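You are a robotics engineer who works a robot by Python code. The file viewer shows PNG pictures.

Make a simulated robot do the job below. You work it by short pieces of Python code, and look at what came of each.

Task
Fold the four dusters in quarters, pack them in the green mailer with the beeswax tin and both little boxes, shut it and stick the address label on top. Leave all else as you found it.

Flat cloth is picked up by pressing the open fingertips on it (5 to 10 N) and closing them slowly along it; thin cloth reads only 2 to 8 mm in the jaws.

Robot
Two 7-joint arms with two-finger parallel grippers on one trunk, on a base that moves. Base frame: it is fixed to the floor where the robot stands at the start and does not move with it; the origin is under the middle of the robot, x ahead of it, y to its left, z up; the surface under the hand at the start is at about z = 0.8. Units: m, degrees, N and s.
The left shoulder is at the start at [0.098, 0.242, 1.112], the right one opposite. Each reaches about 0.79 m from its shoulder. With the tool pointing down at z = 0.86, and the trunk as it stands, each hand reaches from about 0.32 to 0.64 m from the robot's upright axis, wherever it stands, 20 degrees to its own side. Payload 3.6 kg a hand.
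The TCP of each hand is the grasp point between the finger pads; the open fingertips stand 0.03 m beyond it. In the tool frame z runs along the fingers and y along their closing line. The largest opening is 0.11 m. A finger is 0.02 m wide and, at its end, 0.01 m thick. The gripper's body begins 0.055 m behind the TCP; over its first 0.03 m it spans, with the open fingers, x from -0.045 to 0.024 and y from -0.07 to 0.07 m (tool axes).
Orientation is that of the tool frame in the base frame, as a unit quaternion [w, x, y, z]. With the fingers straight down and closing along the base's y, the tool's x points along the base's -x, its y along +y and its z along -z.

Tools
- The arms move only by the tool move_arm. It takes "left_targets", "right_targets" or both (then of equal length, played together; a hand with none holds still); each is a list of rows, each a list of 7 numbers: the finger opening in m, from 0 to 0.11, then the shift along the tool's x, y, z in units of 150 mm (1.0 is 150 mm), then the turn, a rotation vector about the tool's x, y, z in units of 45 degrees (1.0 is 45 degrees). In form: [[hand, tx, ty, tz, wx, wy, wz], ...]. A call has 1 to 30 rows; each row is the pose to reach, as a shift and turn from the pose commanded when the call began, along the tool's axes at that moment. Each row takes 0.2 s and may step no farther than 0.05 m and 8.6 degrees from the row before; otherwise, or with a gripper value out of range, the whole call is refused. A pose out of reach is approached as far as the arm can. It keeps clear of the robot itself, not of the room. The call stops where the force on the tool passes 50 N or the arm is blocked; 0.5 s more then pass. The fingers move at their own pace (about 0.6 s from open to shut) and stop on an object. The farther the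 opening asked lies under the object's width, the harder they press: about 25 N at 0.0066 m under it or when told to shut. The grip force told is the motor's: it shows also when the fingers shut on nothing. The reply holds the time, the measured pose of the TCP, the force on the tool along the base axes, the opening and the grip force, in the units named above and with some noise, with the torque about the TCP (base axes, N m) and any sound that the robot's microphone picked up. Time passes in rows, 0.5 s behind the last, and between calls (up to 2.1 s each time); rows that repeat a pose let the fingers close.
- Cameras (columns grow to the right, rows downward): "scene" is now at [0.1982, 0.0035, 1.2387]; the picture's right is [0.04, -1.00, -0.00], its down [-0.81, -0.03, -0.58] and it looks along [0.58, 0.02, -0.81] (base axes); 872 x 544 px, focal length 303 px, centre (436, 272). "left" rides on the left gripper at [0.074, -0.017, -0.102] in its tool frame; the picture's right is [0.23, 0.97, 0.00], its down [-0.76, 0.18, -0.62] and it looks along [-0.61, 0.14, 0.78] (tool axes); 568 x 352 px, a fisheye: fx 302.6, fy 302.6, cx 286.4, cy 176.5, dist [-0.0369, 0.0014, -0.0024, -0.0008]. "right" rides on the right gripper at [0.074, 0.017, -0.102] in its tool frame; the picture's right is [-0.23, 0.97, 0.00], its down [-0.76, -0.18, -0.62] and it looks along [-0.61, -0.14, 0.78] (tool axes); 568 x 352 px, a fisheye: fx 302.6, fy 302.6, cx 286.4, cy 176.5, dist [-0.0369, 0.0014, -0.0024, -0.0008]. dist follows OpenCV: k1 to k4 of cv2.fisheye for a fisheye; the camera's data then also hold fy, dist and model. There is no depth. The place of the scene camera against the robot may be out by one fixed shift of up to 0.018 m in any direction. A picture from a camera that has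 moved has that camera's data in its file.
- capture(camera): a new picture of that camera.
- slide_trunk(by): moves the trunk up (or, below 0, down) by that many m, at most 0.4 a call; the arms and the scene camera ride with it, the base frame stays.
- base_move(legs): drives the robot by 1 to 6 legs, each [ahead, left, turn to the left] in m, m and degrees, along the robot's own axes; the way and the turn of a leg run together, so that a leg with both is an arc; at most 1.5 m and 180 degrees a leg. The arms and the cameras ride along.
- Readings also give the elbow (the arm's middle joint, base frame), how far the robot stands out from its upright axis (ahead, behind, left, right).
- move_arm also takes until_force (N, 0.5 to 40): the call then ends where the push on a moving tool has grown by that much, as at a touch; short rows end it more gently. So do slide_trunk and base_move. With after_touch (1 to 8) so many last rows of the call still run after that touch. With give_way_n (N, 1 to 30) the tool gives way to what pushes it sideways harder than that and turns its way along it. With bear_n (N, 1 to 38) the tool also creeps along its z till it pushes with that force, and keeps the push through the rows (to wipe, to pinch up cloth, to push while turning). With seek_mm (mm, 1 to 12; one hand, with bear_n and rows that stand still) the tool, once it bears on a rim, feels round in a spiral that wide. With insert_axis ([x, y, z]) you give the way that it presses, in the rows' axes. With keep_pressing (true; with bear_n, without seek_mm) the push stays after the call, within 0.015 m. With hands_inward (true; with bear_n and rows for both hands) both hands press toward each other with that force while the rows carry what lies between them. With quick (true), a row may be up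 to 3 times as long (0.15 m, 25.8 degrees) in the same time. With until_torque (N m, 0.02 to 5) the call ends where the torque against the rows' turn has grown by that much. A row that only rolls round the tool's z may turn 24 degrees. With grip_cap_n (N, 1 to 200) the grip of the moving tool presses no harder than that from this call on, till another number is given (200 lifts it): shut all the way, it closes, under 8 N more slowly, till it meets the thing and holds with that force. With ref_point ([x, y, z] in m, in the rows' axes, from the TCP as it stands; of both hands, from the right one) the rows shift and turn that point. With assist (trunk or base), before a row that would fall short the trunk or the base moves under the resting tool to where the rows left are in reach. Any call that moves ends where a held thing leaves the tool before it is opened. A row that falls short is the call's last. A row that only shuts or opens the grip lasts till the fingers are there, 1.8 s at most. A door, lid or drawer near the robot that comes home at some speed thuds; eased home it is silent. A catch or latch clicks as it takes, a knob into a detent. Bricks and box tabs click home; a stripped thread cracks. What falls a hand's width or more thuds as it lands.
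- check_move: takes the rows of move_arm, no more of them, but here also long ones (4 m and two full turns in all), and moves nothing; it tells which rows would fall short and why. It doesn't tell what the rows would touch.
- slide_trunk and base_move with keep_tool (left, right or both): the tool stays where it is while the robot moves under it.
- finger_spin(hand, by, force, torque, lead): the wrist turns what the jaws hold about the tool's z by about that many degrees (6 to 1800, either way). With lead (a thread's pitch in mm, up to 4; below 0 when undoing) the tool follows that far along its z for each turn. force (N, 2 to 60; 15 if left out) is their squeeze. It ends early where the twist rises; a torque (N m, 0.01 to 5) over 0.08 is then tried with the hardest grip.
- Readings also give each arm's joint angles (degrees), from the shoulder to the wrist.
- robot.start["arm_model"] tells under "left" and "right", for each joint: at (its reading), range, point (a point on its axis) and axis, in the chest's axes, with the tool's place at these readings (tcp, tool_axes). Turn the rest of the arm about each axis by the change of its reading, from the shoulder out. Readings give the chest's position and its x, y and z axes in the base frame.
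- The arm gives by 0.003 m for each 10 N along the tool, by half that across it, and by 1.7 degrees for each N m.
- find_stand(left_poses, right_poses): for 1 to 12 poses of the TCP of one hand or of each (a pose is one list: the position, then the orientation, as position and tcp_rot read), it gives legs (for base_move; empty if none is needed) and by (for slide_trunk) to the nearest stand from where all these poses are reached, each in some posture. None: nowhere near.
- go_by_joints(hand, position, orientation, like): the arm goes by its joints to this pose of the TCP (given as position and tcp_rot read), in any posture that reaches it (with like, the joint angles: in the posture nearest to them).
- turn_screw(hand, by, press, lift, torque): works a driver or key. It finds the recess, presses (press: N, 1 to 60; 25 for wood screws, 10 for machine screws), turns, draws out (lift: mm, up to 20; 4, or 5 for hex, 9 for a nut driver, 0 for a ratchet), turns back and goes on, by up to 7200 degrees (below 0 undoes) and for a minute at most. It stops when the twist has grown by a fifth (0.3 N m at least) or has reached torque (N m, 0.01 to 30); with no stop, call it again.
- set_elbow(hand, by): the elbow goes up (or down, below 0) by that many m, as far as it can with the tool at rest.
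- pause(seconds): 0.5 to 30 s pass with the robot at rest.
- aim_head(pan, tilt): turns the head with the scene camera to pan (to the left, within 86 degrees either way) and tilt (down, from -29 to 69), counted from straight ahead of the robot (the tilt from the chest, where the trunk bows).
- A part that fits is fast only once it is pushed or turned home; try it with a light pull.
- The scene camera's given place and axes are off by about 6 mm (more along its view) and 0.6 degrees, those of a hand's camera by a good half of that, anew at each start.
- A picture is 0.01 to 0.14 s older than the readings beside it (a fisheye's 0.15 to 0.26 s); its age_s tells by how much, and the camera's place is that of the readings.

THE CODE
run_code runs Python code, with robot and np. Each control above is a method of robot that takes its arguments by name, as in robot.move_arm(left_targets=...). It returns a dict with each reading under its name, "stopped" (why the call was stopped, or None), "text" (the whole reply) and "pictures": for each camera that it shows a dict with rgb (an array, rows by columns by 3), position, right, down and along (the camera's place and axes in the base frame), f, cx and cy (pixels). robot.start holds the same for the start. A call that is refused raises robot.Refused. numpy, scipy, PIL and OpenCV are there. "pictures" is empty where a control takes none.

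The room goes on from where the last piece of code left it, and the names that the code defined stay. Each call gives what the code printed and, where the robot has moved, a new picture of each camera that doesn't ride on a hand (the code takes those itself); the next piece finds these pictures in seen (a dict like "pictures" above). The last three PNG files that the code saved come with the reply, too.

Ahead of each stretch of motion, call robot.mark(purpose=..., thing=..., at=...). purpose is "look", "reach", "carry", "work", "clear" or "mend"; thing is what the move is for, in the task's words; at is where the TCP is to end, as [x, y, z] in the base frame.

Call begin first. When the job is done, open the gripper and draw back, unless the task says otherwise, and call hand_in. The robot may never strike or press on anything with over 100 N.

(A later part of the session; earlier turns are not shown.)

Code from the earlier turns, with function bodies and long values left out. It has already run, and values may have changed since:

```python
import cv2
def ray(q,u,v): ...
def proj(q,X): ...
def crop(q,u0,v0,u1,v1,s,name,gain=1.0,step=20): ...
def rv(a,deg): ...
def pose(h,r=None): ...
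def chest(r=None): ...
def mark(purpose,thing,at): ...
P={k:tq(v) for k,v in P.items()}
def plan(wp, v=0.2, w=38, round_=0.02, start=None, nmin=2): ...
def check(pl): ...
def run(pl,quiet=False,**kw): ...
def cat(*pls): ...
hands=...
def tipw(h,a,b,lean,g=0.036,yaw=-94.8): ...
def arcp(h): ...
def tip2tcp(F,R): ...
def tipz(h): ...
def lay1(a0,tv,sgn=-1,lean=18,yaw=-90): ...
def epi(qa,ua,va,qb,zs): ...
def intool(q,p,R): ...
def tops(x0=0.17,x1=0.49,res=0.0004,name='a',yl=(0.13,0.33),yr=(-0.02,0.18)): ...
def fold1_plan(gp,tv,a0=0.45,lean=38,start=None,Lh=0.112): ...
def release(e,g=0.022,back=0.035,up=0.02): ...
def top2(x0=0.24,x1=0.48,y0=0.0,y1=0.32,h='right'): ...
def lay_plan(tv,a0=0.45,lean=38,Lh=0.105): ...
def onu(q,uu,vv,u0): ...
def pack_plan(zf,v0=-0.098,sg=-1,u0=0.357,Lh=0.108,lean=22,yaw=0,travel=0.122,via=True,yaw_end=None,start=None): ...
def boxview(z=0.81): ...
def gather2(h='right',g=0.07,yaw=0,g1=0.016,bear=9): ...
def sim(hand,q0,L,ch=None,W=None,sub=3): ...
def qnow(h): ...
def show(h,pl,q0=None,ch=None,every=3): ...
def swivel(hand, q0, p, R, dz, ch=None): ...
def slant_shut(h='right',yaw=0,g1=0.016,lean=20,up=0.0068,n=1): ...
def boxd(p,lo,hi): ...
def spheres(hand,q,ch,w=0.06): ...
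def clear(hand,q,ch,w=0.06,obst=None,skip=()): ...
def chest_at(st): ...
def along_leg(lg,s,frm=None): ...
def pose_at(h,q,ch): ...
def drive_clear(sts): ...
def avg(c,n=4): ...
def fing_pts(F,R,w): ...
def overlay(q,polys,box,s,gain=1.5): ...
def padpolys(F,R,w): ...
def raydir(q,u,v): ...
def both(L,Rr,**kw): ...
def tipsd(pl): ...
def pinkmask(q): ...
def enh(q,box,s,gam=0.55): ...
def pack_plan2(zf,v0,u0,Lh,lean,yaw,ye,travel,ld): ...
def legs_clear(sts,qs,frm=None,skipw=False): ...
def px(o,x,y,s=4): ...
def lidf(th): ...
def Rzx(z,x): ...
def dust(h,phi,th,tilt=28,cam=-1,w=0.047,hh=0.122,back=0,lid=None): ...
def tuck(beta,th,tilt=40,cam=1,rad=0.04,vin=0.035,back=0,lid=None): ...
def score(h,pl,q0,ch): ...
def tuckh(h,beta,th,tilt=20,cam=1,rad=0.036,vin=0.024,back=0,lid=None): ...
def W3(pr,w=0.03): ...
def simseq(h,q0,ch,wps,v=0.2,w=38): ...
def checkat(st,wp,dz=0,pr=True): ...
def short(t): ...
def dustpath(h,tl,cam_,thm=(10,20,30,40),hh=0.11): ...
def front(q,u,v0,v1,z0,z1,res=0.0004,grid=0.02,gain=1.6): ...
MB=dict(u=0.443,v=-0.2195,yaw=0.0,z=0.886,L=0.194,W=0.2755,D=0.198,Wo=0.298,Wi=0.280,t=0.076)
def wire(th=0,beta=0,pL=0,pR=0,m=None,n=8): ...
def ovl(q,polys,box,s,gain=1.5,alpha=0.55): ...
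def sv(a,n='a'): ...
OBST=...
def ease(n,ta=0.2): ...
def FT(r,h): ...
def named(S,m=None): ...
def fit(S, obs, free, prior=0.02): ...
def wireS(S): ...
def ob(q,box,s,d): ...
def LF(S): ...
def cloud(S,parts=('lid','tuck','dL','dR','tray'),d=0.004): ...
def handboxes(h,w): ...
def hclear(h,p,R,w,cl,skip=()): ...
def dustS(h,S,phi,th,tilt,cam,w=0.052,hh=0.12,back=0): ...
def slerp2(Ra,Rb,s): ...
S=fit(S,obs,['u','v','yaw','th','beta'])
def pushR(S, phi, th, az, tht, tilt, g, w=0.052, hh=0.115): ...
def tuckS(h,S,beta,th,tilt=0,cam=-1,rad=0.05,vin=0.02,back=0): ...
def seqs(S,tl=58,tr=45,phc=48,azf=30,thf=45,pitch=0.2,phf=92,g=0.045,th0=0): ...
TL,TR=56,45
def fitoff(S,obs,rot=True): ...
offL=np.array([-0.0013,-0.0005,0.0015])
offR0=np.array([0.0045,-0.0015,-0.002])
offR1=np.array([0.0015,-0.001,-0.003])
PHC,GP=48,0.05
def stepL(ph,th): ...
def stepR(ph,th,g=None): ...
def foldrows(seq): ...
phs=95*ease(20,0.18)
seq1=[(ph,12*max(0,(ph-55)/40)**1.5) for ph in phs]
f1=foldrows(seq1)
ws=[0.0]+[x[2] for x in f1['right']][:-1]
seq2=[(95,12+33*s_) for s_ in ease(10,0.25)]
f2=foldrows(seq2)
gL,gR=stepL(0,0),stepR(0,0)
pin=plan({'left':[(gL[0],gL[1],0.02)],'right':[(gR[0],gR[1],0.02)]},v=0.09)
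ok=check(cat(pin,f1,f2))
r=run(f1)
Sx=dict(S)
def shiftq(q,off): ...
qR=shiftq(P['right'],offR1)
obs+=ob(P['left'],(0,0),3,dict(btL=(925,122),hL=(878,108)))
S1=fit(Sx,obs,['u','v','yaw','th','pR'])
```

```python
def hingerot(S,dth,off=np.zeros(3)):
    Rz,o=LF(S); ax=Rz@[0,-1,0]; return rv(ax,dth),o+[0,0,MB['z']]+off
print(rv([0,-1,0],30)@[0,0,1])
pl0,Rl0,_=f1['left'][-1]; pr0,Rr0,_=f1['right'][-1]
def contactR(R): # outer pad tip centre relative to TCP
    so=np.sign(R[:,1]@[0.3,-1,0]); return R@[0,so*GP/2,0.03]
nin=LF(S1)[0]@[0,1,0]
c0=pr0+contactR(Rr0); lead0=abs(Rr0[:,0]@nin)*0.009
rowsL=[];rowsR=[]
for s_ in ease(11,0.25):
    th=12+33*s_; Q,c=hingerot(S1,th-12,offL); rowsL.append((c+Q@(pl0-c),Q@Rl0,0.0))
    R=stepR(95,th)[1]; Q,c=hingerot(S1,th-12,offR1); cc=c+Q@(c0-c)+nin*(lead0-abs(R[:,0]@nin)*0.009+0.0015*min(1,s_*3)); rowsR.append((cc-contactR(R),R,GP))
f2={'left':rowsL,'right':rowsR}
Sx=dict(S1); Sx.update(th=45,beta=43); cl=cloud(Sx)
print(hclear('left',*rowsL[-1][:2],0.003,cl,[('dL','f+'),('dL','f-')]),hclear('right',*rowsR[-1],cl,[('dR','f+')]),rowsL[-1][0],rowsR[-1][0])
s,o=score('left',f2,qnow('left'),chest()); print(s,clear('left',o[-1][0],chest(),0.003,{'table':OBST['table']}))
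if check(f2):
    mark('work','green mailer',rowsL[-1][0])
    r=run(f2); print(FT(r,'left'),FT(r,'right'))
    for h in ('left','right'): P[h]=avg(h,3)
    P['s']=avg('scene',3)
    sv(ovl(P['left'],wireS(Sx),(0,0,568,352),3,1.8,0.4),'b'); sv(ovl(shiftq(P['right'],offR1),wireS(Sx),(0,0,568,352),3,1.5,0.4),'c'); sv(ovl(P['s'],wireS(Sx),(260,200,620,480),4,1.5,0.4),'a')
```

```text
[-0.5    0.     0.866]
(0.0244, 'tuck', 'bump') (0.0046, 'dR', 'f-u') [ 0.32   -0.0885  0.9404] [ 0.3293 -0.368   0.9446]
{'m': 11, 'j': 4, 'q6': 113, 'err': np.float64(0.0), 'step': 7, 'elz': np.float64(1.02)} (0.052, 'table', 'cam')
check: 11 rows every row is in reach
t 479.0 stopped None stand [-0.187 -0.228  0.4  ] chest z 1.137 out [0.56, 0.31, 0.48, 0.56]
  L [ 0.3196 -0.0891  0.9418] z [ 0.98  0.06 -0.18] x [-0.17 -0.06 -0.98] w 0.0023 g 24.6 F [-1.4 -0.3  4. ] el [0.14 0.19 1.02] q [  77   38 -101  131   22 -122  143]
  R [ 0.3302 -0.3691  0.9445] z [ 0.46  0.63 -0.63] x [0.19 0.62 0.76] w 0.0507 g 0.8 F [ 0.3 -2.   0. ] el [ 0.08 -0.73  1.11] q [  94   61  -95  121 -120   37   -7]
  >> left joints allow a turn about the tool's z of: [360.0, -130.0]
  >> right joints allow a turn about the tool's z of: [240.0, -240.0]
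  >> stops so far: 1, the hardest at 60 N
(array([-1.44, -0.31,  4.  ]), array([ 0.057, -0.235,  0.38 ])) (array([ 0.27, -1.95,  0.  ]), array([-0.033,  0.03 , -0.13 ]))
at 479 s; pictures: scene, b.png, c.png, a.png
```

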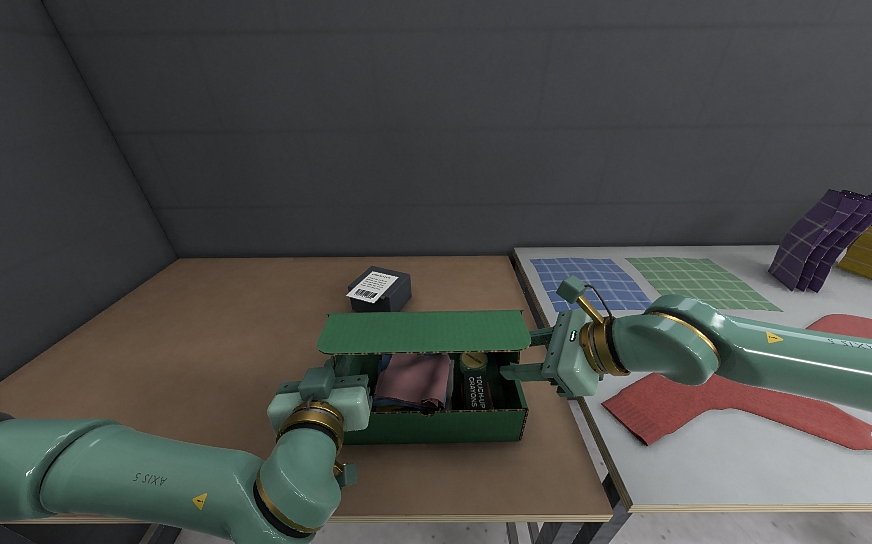

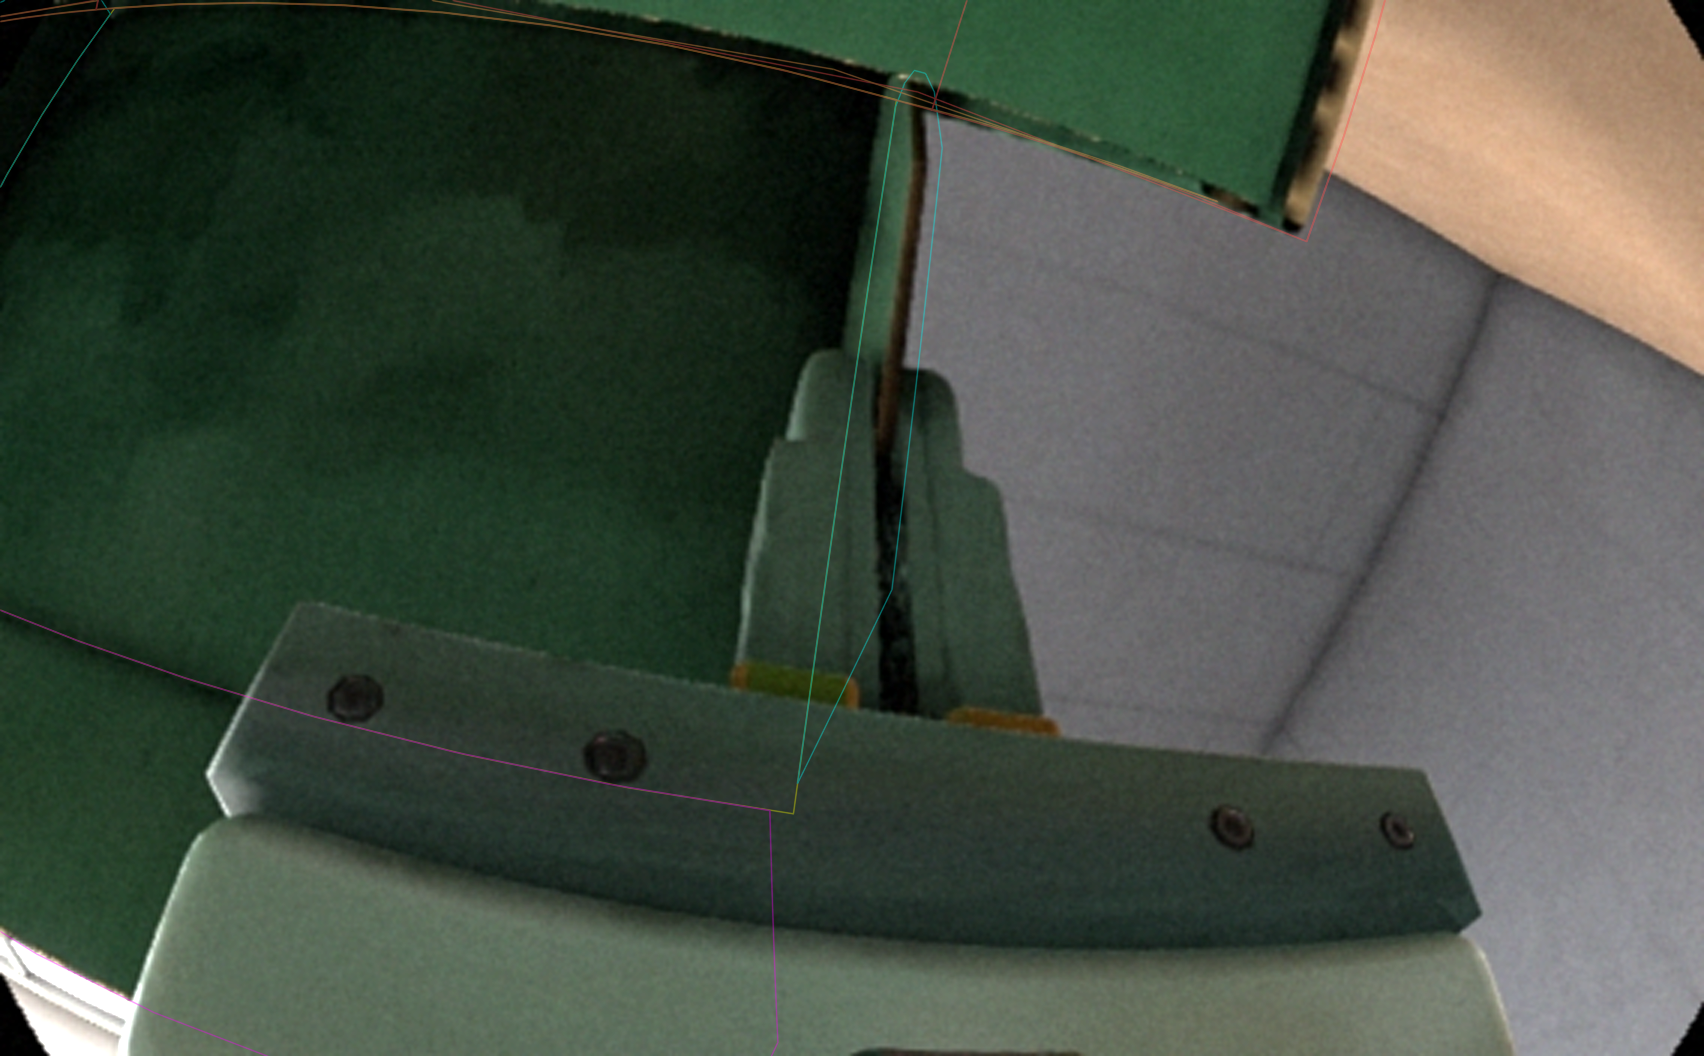

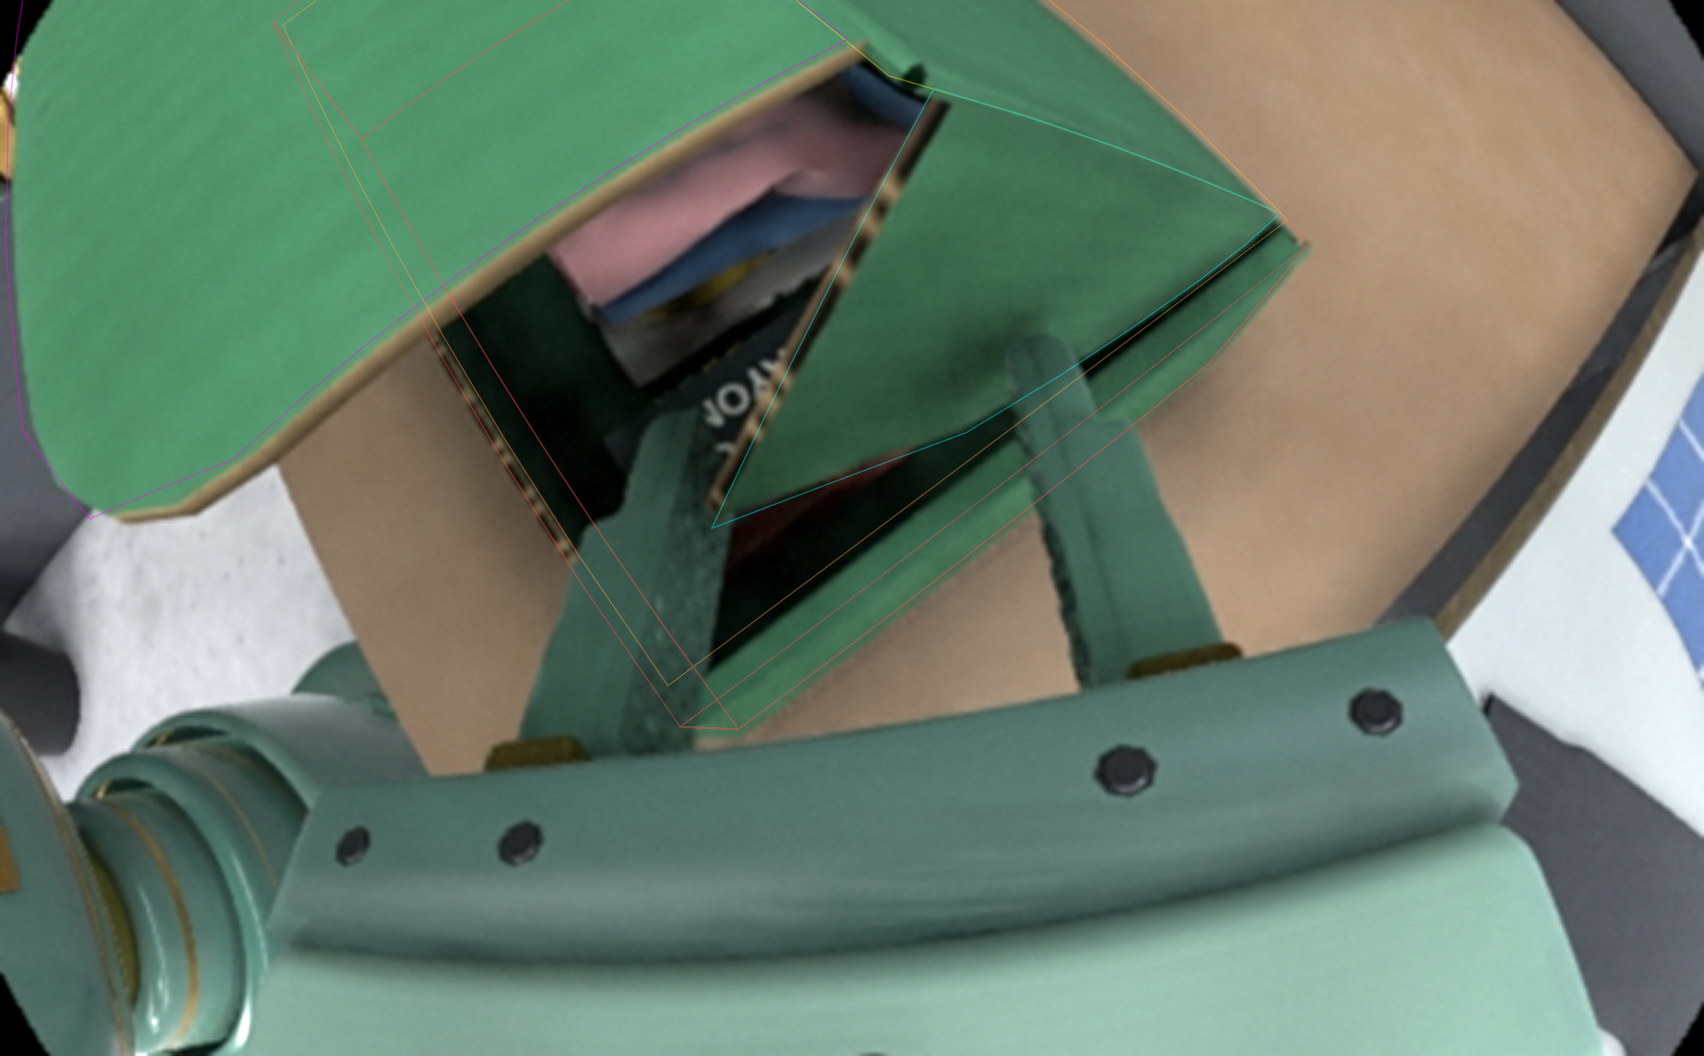

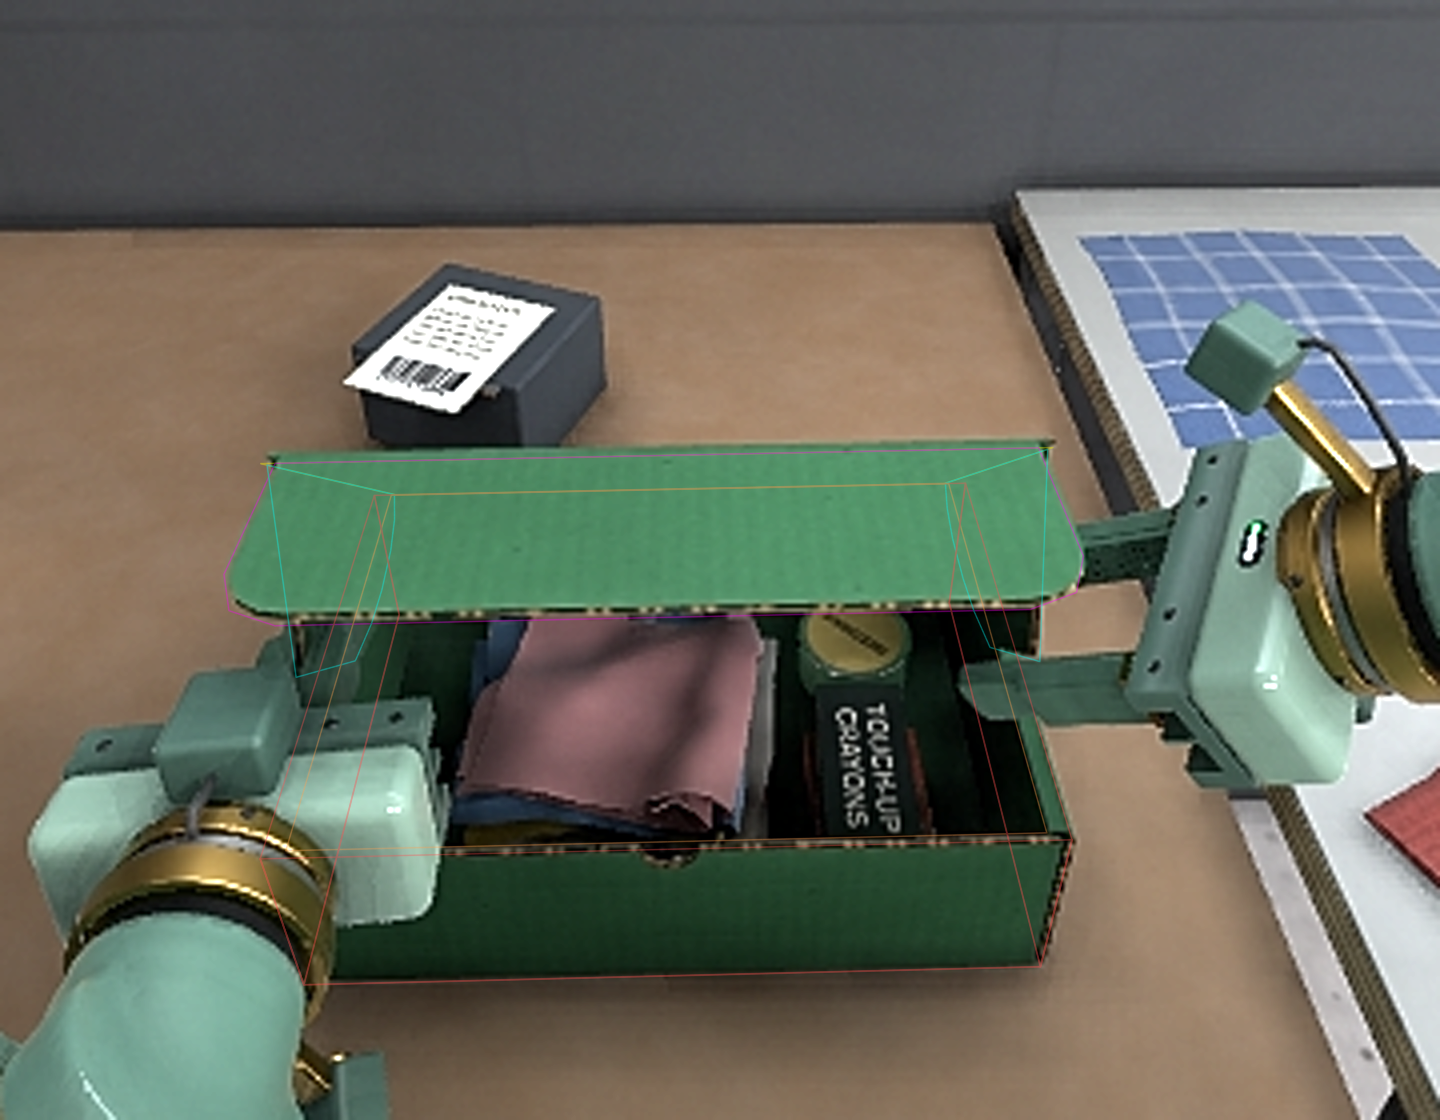

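```python
qR=shiftq(P['right'],offR1)
obs=ob(P['s'],(260,200),4,dict(ftR=(1075,838),fbR=(1041,966),lL=(266,459),lR=(1053,442),tL=(285,614),tR=(1025,603)))
obs+=ob(qR,(0,0),3,dict(btR=(1310,245),hR=(1283,215),d0R=(942,100),d1R=(717,508),cR=(862,50),lR=(905,80)))
S2=fit(Sx,obs,['u','v','yaw','th','beta','pR'])
pr0,Rr0=pose('right')
TKR=dict(rad=0.05,vin=0.016)
pT,RT=tuckS('right',S2,S2['beta'],S2['th'],back=0.04,**TKR); pT=pT+offR1
cl=cloud(S2)
for via in [((0.305,-0.405,0.972),0.08,(0.285,-0.43,1.005),0.6),((0.305,-0.405,0.972),0.0,(0.285,-0.425,1.005),0.5)]:
    wpR=[(via[0],slerp2(Rr0,RT,via[1]),0.056),(via[2],slerp2(Rr0,RT,via[3]),0.045),(pT,RT,0.03)]
    pl=plan({'right':wpR},v=0.14,w=36,round_=0.01)
    print([hclear('right',p-offR1,R,w,cl,[('dR','f+')] if i<2 else [])[0] for i,(p,R,w) in enumerate(pl['right'])])
    o=show('right',pl,every=2); check(pl)
```

```text
{'u': 0.4779, 'v': -0.2174, 'yaw': 0.4463, 'th': 45.3759, 'beta': 40.784, 'pL': 94.4673, 'pR': 93.7729} res [-0.8 -0.7 -0.2 -0.9 -0.3  0.5  0.2  1.4 -2.   0.5  1.5 -0.1  1.8 -0.1  1.8 -0.   1.6 -1.3 -2.3  0.8 -0.  -0.8 -0.6  1.6]
[0.0075, 0.0138, 0.0278, 0.0346, 0.0408, 0.039, 0.0346, 0.0324, 0.033, 0.0359, 0.0374, 0.0349, 0.0332, 0.0312, 0.029, 0.0282, 0.0283]
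0 [ 0.326 -0.375  0.949] el [ 0.08 -0.73  1.11] wr [ 0.24 -0.5   1.07] q [  94   62  -95  122 -116   37   -9] err 0.0 margin 22 j 4
2 [ 0.304 -0.406  0.973] el [ 0.04 -0.75  1.12] wr [ 0.23 -0.54  1.09] q [ 96  70 -93 123 -95  40 -22] err 0.0 margin 20 j 4
4 [ 0.299 -0.413  0.982] el [ 0.04 -0.75  1.12] wr [ 0.25 -0.56  1.1 ] q [ 95  71 -90 119 -77  45 -30] err 0.0 margin 25 j 4
6 [ 0.294 -0.419  0.991] el [ 0.03 -0.75  1.11] wr [ 0.26 -0.58  1.09] q [ 92  71 -87 114 -64  50 -35] err 0.0 margin 29 j 4
8 [ 0.288 -0.426  0.999] el [ 0.03 -0.75  1.11] wr [ 0.27 -0.59  1.08] q [ 90  71 -85 110 -53  56 -37] err 0.0 margin 33 j 4
10 [ 0.286 -0.427  1.007] el [ 0.03 -0.75  1.1 ] wr [ 0.28 -0.61  1.07] q [ 87  71 -84 107 -44  61 -36] err 0.0 margin 37 j 4
12 [ 0.289 -0.419  1.012] el [ 0.04 -0.75  1.1 ] wr [ 0.29 -0.6   1.05] q [ 85  69 -84 104 -35  63 -33] err 0.0 margin 40 j 4
14 [ 0.292 -0.412  1.018] el [ 0.05 -0.74  1.09] wr [ 0.3  -0.6   1.03] q [ 82  67 -84 102 -26  64 -29] err 0.0 margin 42 j 4
16 [ 0.294 -0.407  1.022] el [ 0.05 -0.74  1.08] wr [ 0.3  -0.6   1.02] q [ 80  66 -83 101 -21  64 -27] err 0.0 margin 42 j 4
check: 17 rows every row is in reach
[0.0074, 0.0123, 0.0265, 0.0337, 0.0395, 0.0414, 0.0362, 0.0323, 0.031, 0.0341, 0.0317, 0.0298, 0.0292, 0.0289, 0.0281, 0.0275, 0.0279, 0.0283]
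0 [ 0.326 -0.375  0.949] el [ 0.08 -0.73  1.11] wr [ 0.24 -0.5   1.07] q [  94   62  -95  122 -119   37   -8] err 0.0 margin 21 j 4
2 [ 0.304 -0.406  0.973] el [ 0.04 -0.75  1.12] wr [ 0.22 -0.53  1.09] q [  98   70  -94  126 -107   39  -17] err 0.0 margin 17 j 4
4 [ 0.299 -0.411  0.983] el [ 0.03 -0.75  1.12] wr [ 0.24 -0.55  1.1 ] q [ 97  71 -91 122 -86  42 -26] err 0.0 margin 22 j 4
6 [ 0.293 -0.417  0.992] el [ 0.03 -0.76  1.12] wr [ 0.25 -0.57  1.1 ] q [ 95  72 -89 118 -70  48 -32] err 0.0 margin 26 j 4
8 [ 0.288 -0.422  1.001] el [ 0.03 -0.76  1.12] wr [ 0.26 -0.59  1.1 ] q [ 92  72 -87 113 -58  53 -35] err 0.0 margin 30 j 4
10 [ 0.286 -0.422  1.007] el [ 0.03 -0.75  1.11] wr [ 0.28 -0.6   1.08] q [ 90  71 -85 109 -48  58 -35] err 0.0 margin 34 j 4
12 [ 0.289 -0.417  1.012] el [ 0.04 -0.75  1.1 ] wr [ 0.29 -0.6   1.07] q [ 87  69 -85 105 -39  61 -33] err 0.0 margin 38 j 4
14 [ 0.291 -0.412  1.016] el [ 0.05 -0.74  1.09] wr [ 0.29 -0.6   1.05] q [ 84  67 -84 103 -31  63 -31] err 0.0 margin 41 j 4
16 [ 0.294 -0.407  1.021] el [ 0.05 -0.74  1.08] wr [ 0.3  -0.6   1.03] q [ 81  66 -84 101 -22  64 -28] err 0.0 margin 42 j 4
17 [ 0.294 -0.407  1.022] el [ 0.05 -0.74  1.08] wr [ 0.3  -0.6   1.02] q [ 80  66 -84 101 -21  64 -27] err 0.0 margin 42 j 4
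check: 18 rows every row is in reach
at 479 s; pictures: scene
```

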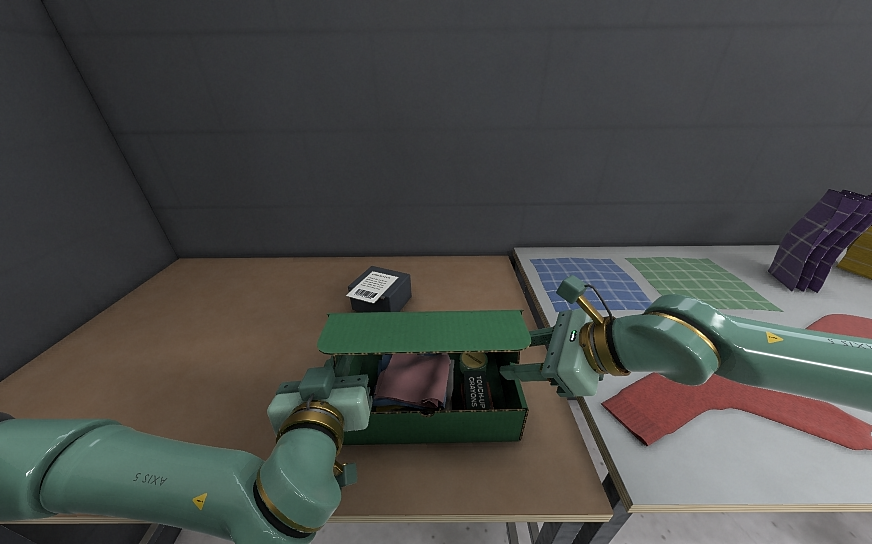

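```python
pT,RT=tuckS('right',S2,S2['beta'],S2['th'],back=0.034,**TKR); pT=pT+offR1
wpR=[((0.305,-0.403,0.972),slerp2(Rr0,RT,0.1),0.054),((0.288,-0.42,1.005),slerp2(Rr0,RT,0.6),0.04),(pT,RT,0.03)]
pl=plan({'right':wpR},v=0.14,w=40,round_=0.01)
c=[hclear('right',p-offR1,R,w,cl,[('dR','f+')] if i<2 else [])[0] for i,(p,R,w) in enumerate(pl['right'])]; print(c)
if min(c)>0.005 and check(pl):
    mark('reach','green mailer',tuckS('right',S2,S2['beta'],S2['th'],**TKR)[0])
    r=run(pl,grip_cap_n=200); print(FT(r,'left'),FT(r,'right'))
    for h in ('left','right'): P[h]=avg(h,4)
    P['s']=avg('scene',3)
    sv(ovl(shiftq(P['right'],offR1),wireS(S2),(0,0,568,352),3,1.5,0.4),'c'); sv(ovl(P['s'],wireS(S2),(260,200,620,480),4,1.5,0.4),'a')
```

```text
[0.0067, 0.0145, 0.0273, 0.0333, 0.0375, 0.0329, 0.0276, 0.0257, 0.0269, 0.027, 0.0256, 0.0243, 0.0226, 0.0229, 0.0234]
check: 15 rows every row is in reach
t 482.4 stopped None stand [-0.187 -0.228  0.4  ] chest z 1.1381 out [0.58, 0.31, 0.48, 0.58]
  L [ 0.3194 -0.0892  0.9415] z [ 0.98  0.06 -0.18] x [-0.17 -0.06 -0.98] w 0.0023 g 25.3 F [-1.9 -0.7  4.3] el [0.14 0.19 1.02] q [  77   38 -101  131   22 -122  143]
  R [ 0.2936 -0.3993  1.0223] z [-0.01  1.   -0.  ] x [ 1.    0.01 -0.07] w 0.0296 g 0.0 F [ 0.3 -0.6 -0.2] el [ 0.05 -0.74  1.08] q [ 79  65 -81 102 -22  63 -25]
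  >> right joints allow a turn about the tool's z of: [230.0, -170.0]
  >> stops so far: 1, the hardest at 60 N
(array([-1.87, -0.71,  4.3 ]), array([ 0.052, -0.254,  0.33 ])) (array([ 0.34, -0.62, -0.2 ]), array([ 0.055, -0.026, -0.03 ]))
at 482 s; pictures: scene, c.png, a.png
```

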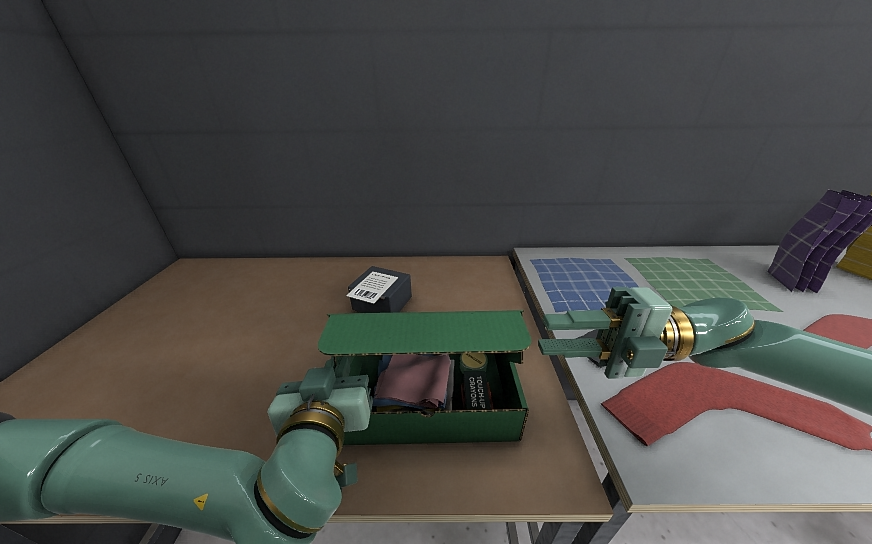

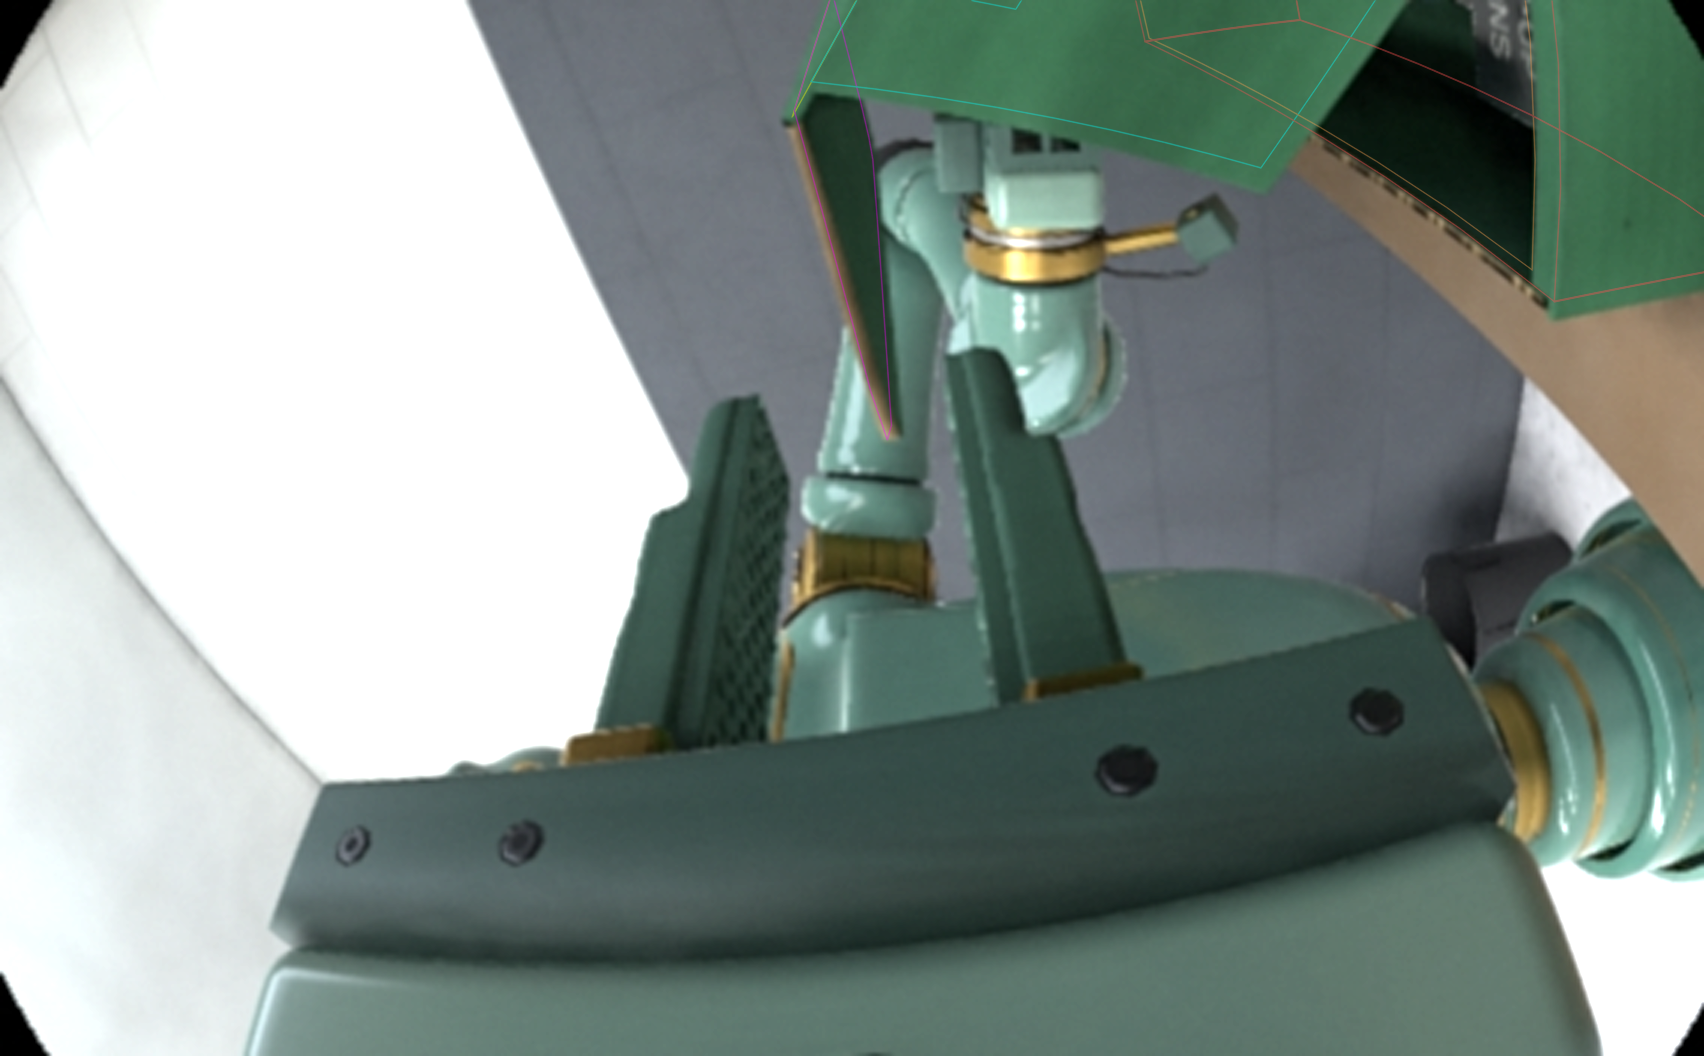

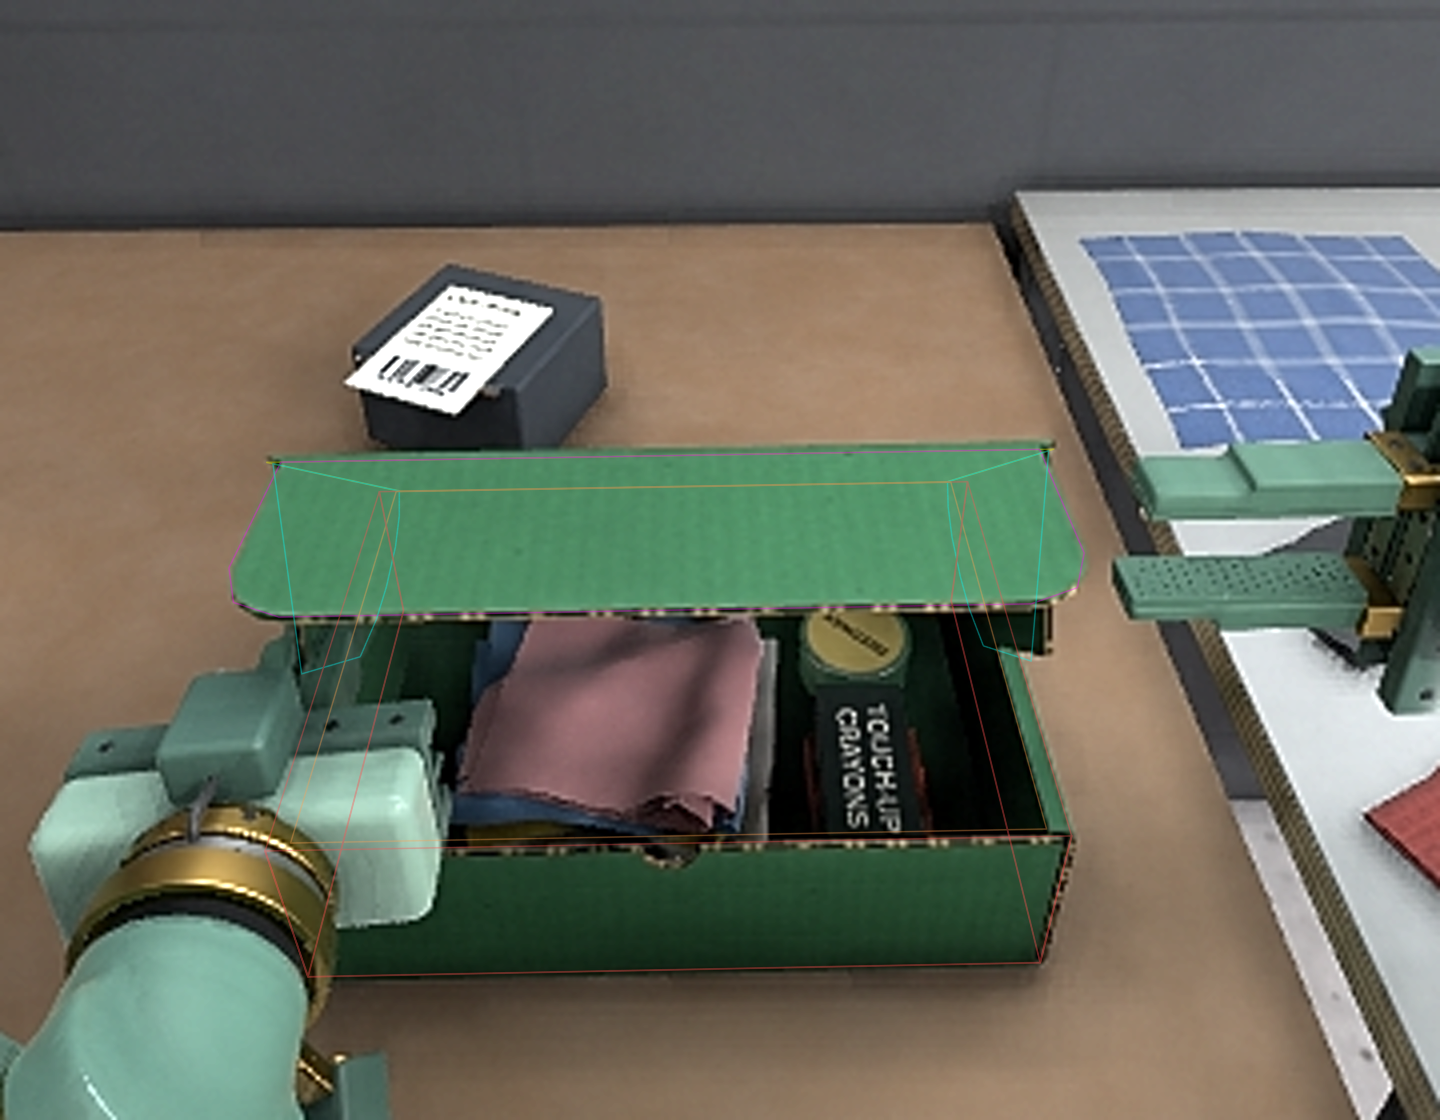

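```python
def side(q,v,u0,u1,z0,z1,res=0.0002,grid=0.01,gain=1.6):
    us=np.arange(u0,u1,res); zs=np.arange(z1,z0,-res); U,Zz=np.meshgrid(us,zs)
    px=proj(q,np.stack([U,np.full_like(U,v),Zz],-1))
    im=cv2.remap(q['rgb'],px[...,0].astype(np.float32),px[...,1].astype(np.float32),cv2.INTER_CUBIC)
    im=np.ascontiguousarray(np.clip(im*gain,0,255).astype(np.uint8)); ov=im.copy()
    for u in np.arange(np.ceil(u0/grid)*grid,u1,grid):
        x=int(round((u-u0)/res)); cv2.line(ov,(x,0),(x,im.shape[0]),(255,255,255),1); cv2.putText(im,'%.2f'%u,(x+1,10),0,0.4,(0,255,255),1)
    for z in np.arange(np.ceil(z0/grid)*grid,z1,grid):
        y=int(round((z1-z)/res)); cv2.line(ov,(0,y),(im.shape[1],y),(255,255,255),1); cv2.putText(im,'%.2f'%z,(1,y-1),0,0.4,(255,255,0),1)
    return cv2.addWeighted(im,0.8,ov,0.2,0)
def onv(q,a,b,v):
    d_=ray(q,a,b); p=np.array(q['position']); return p+d_*(v-p[1])/d_[1]
q=P['right']=avg('right',8)
crop(q,250,0,350,160,9,'b',1.6); crop(q,380,0,560,120,8,'c',1.6)
sv(side(q,-0.3545,0.25,0.37,0.87,1.04,res=0.00016))
```

```text
at 482 s; pictures: b.png, c.png, a.png
```

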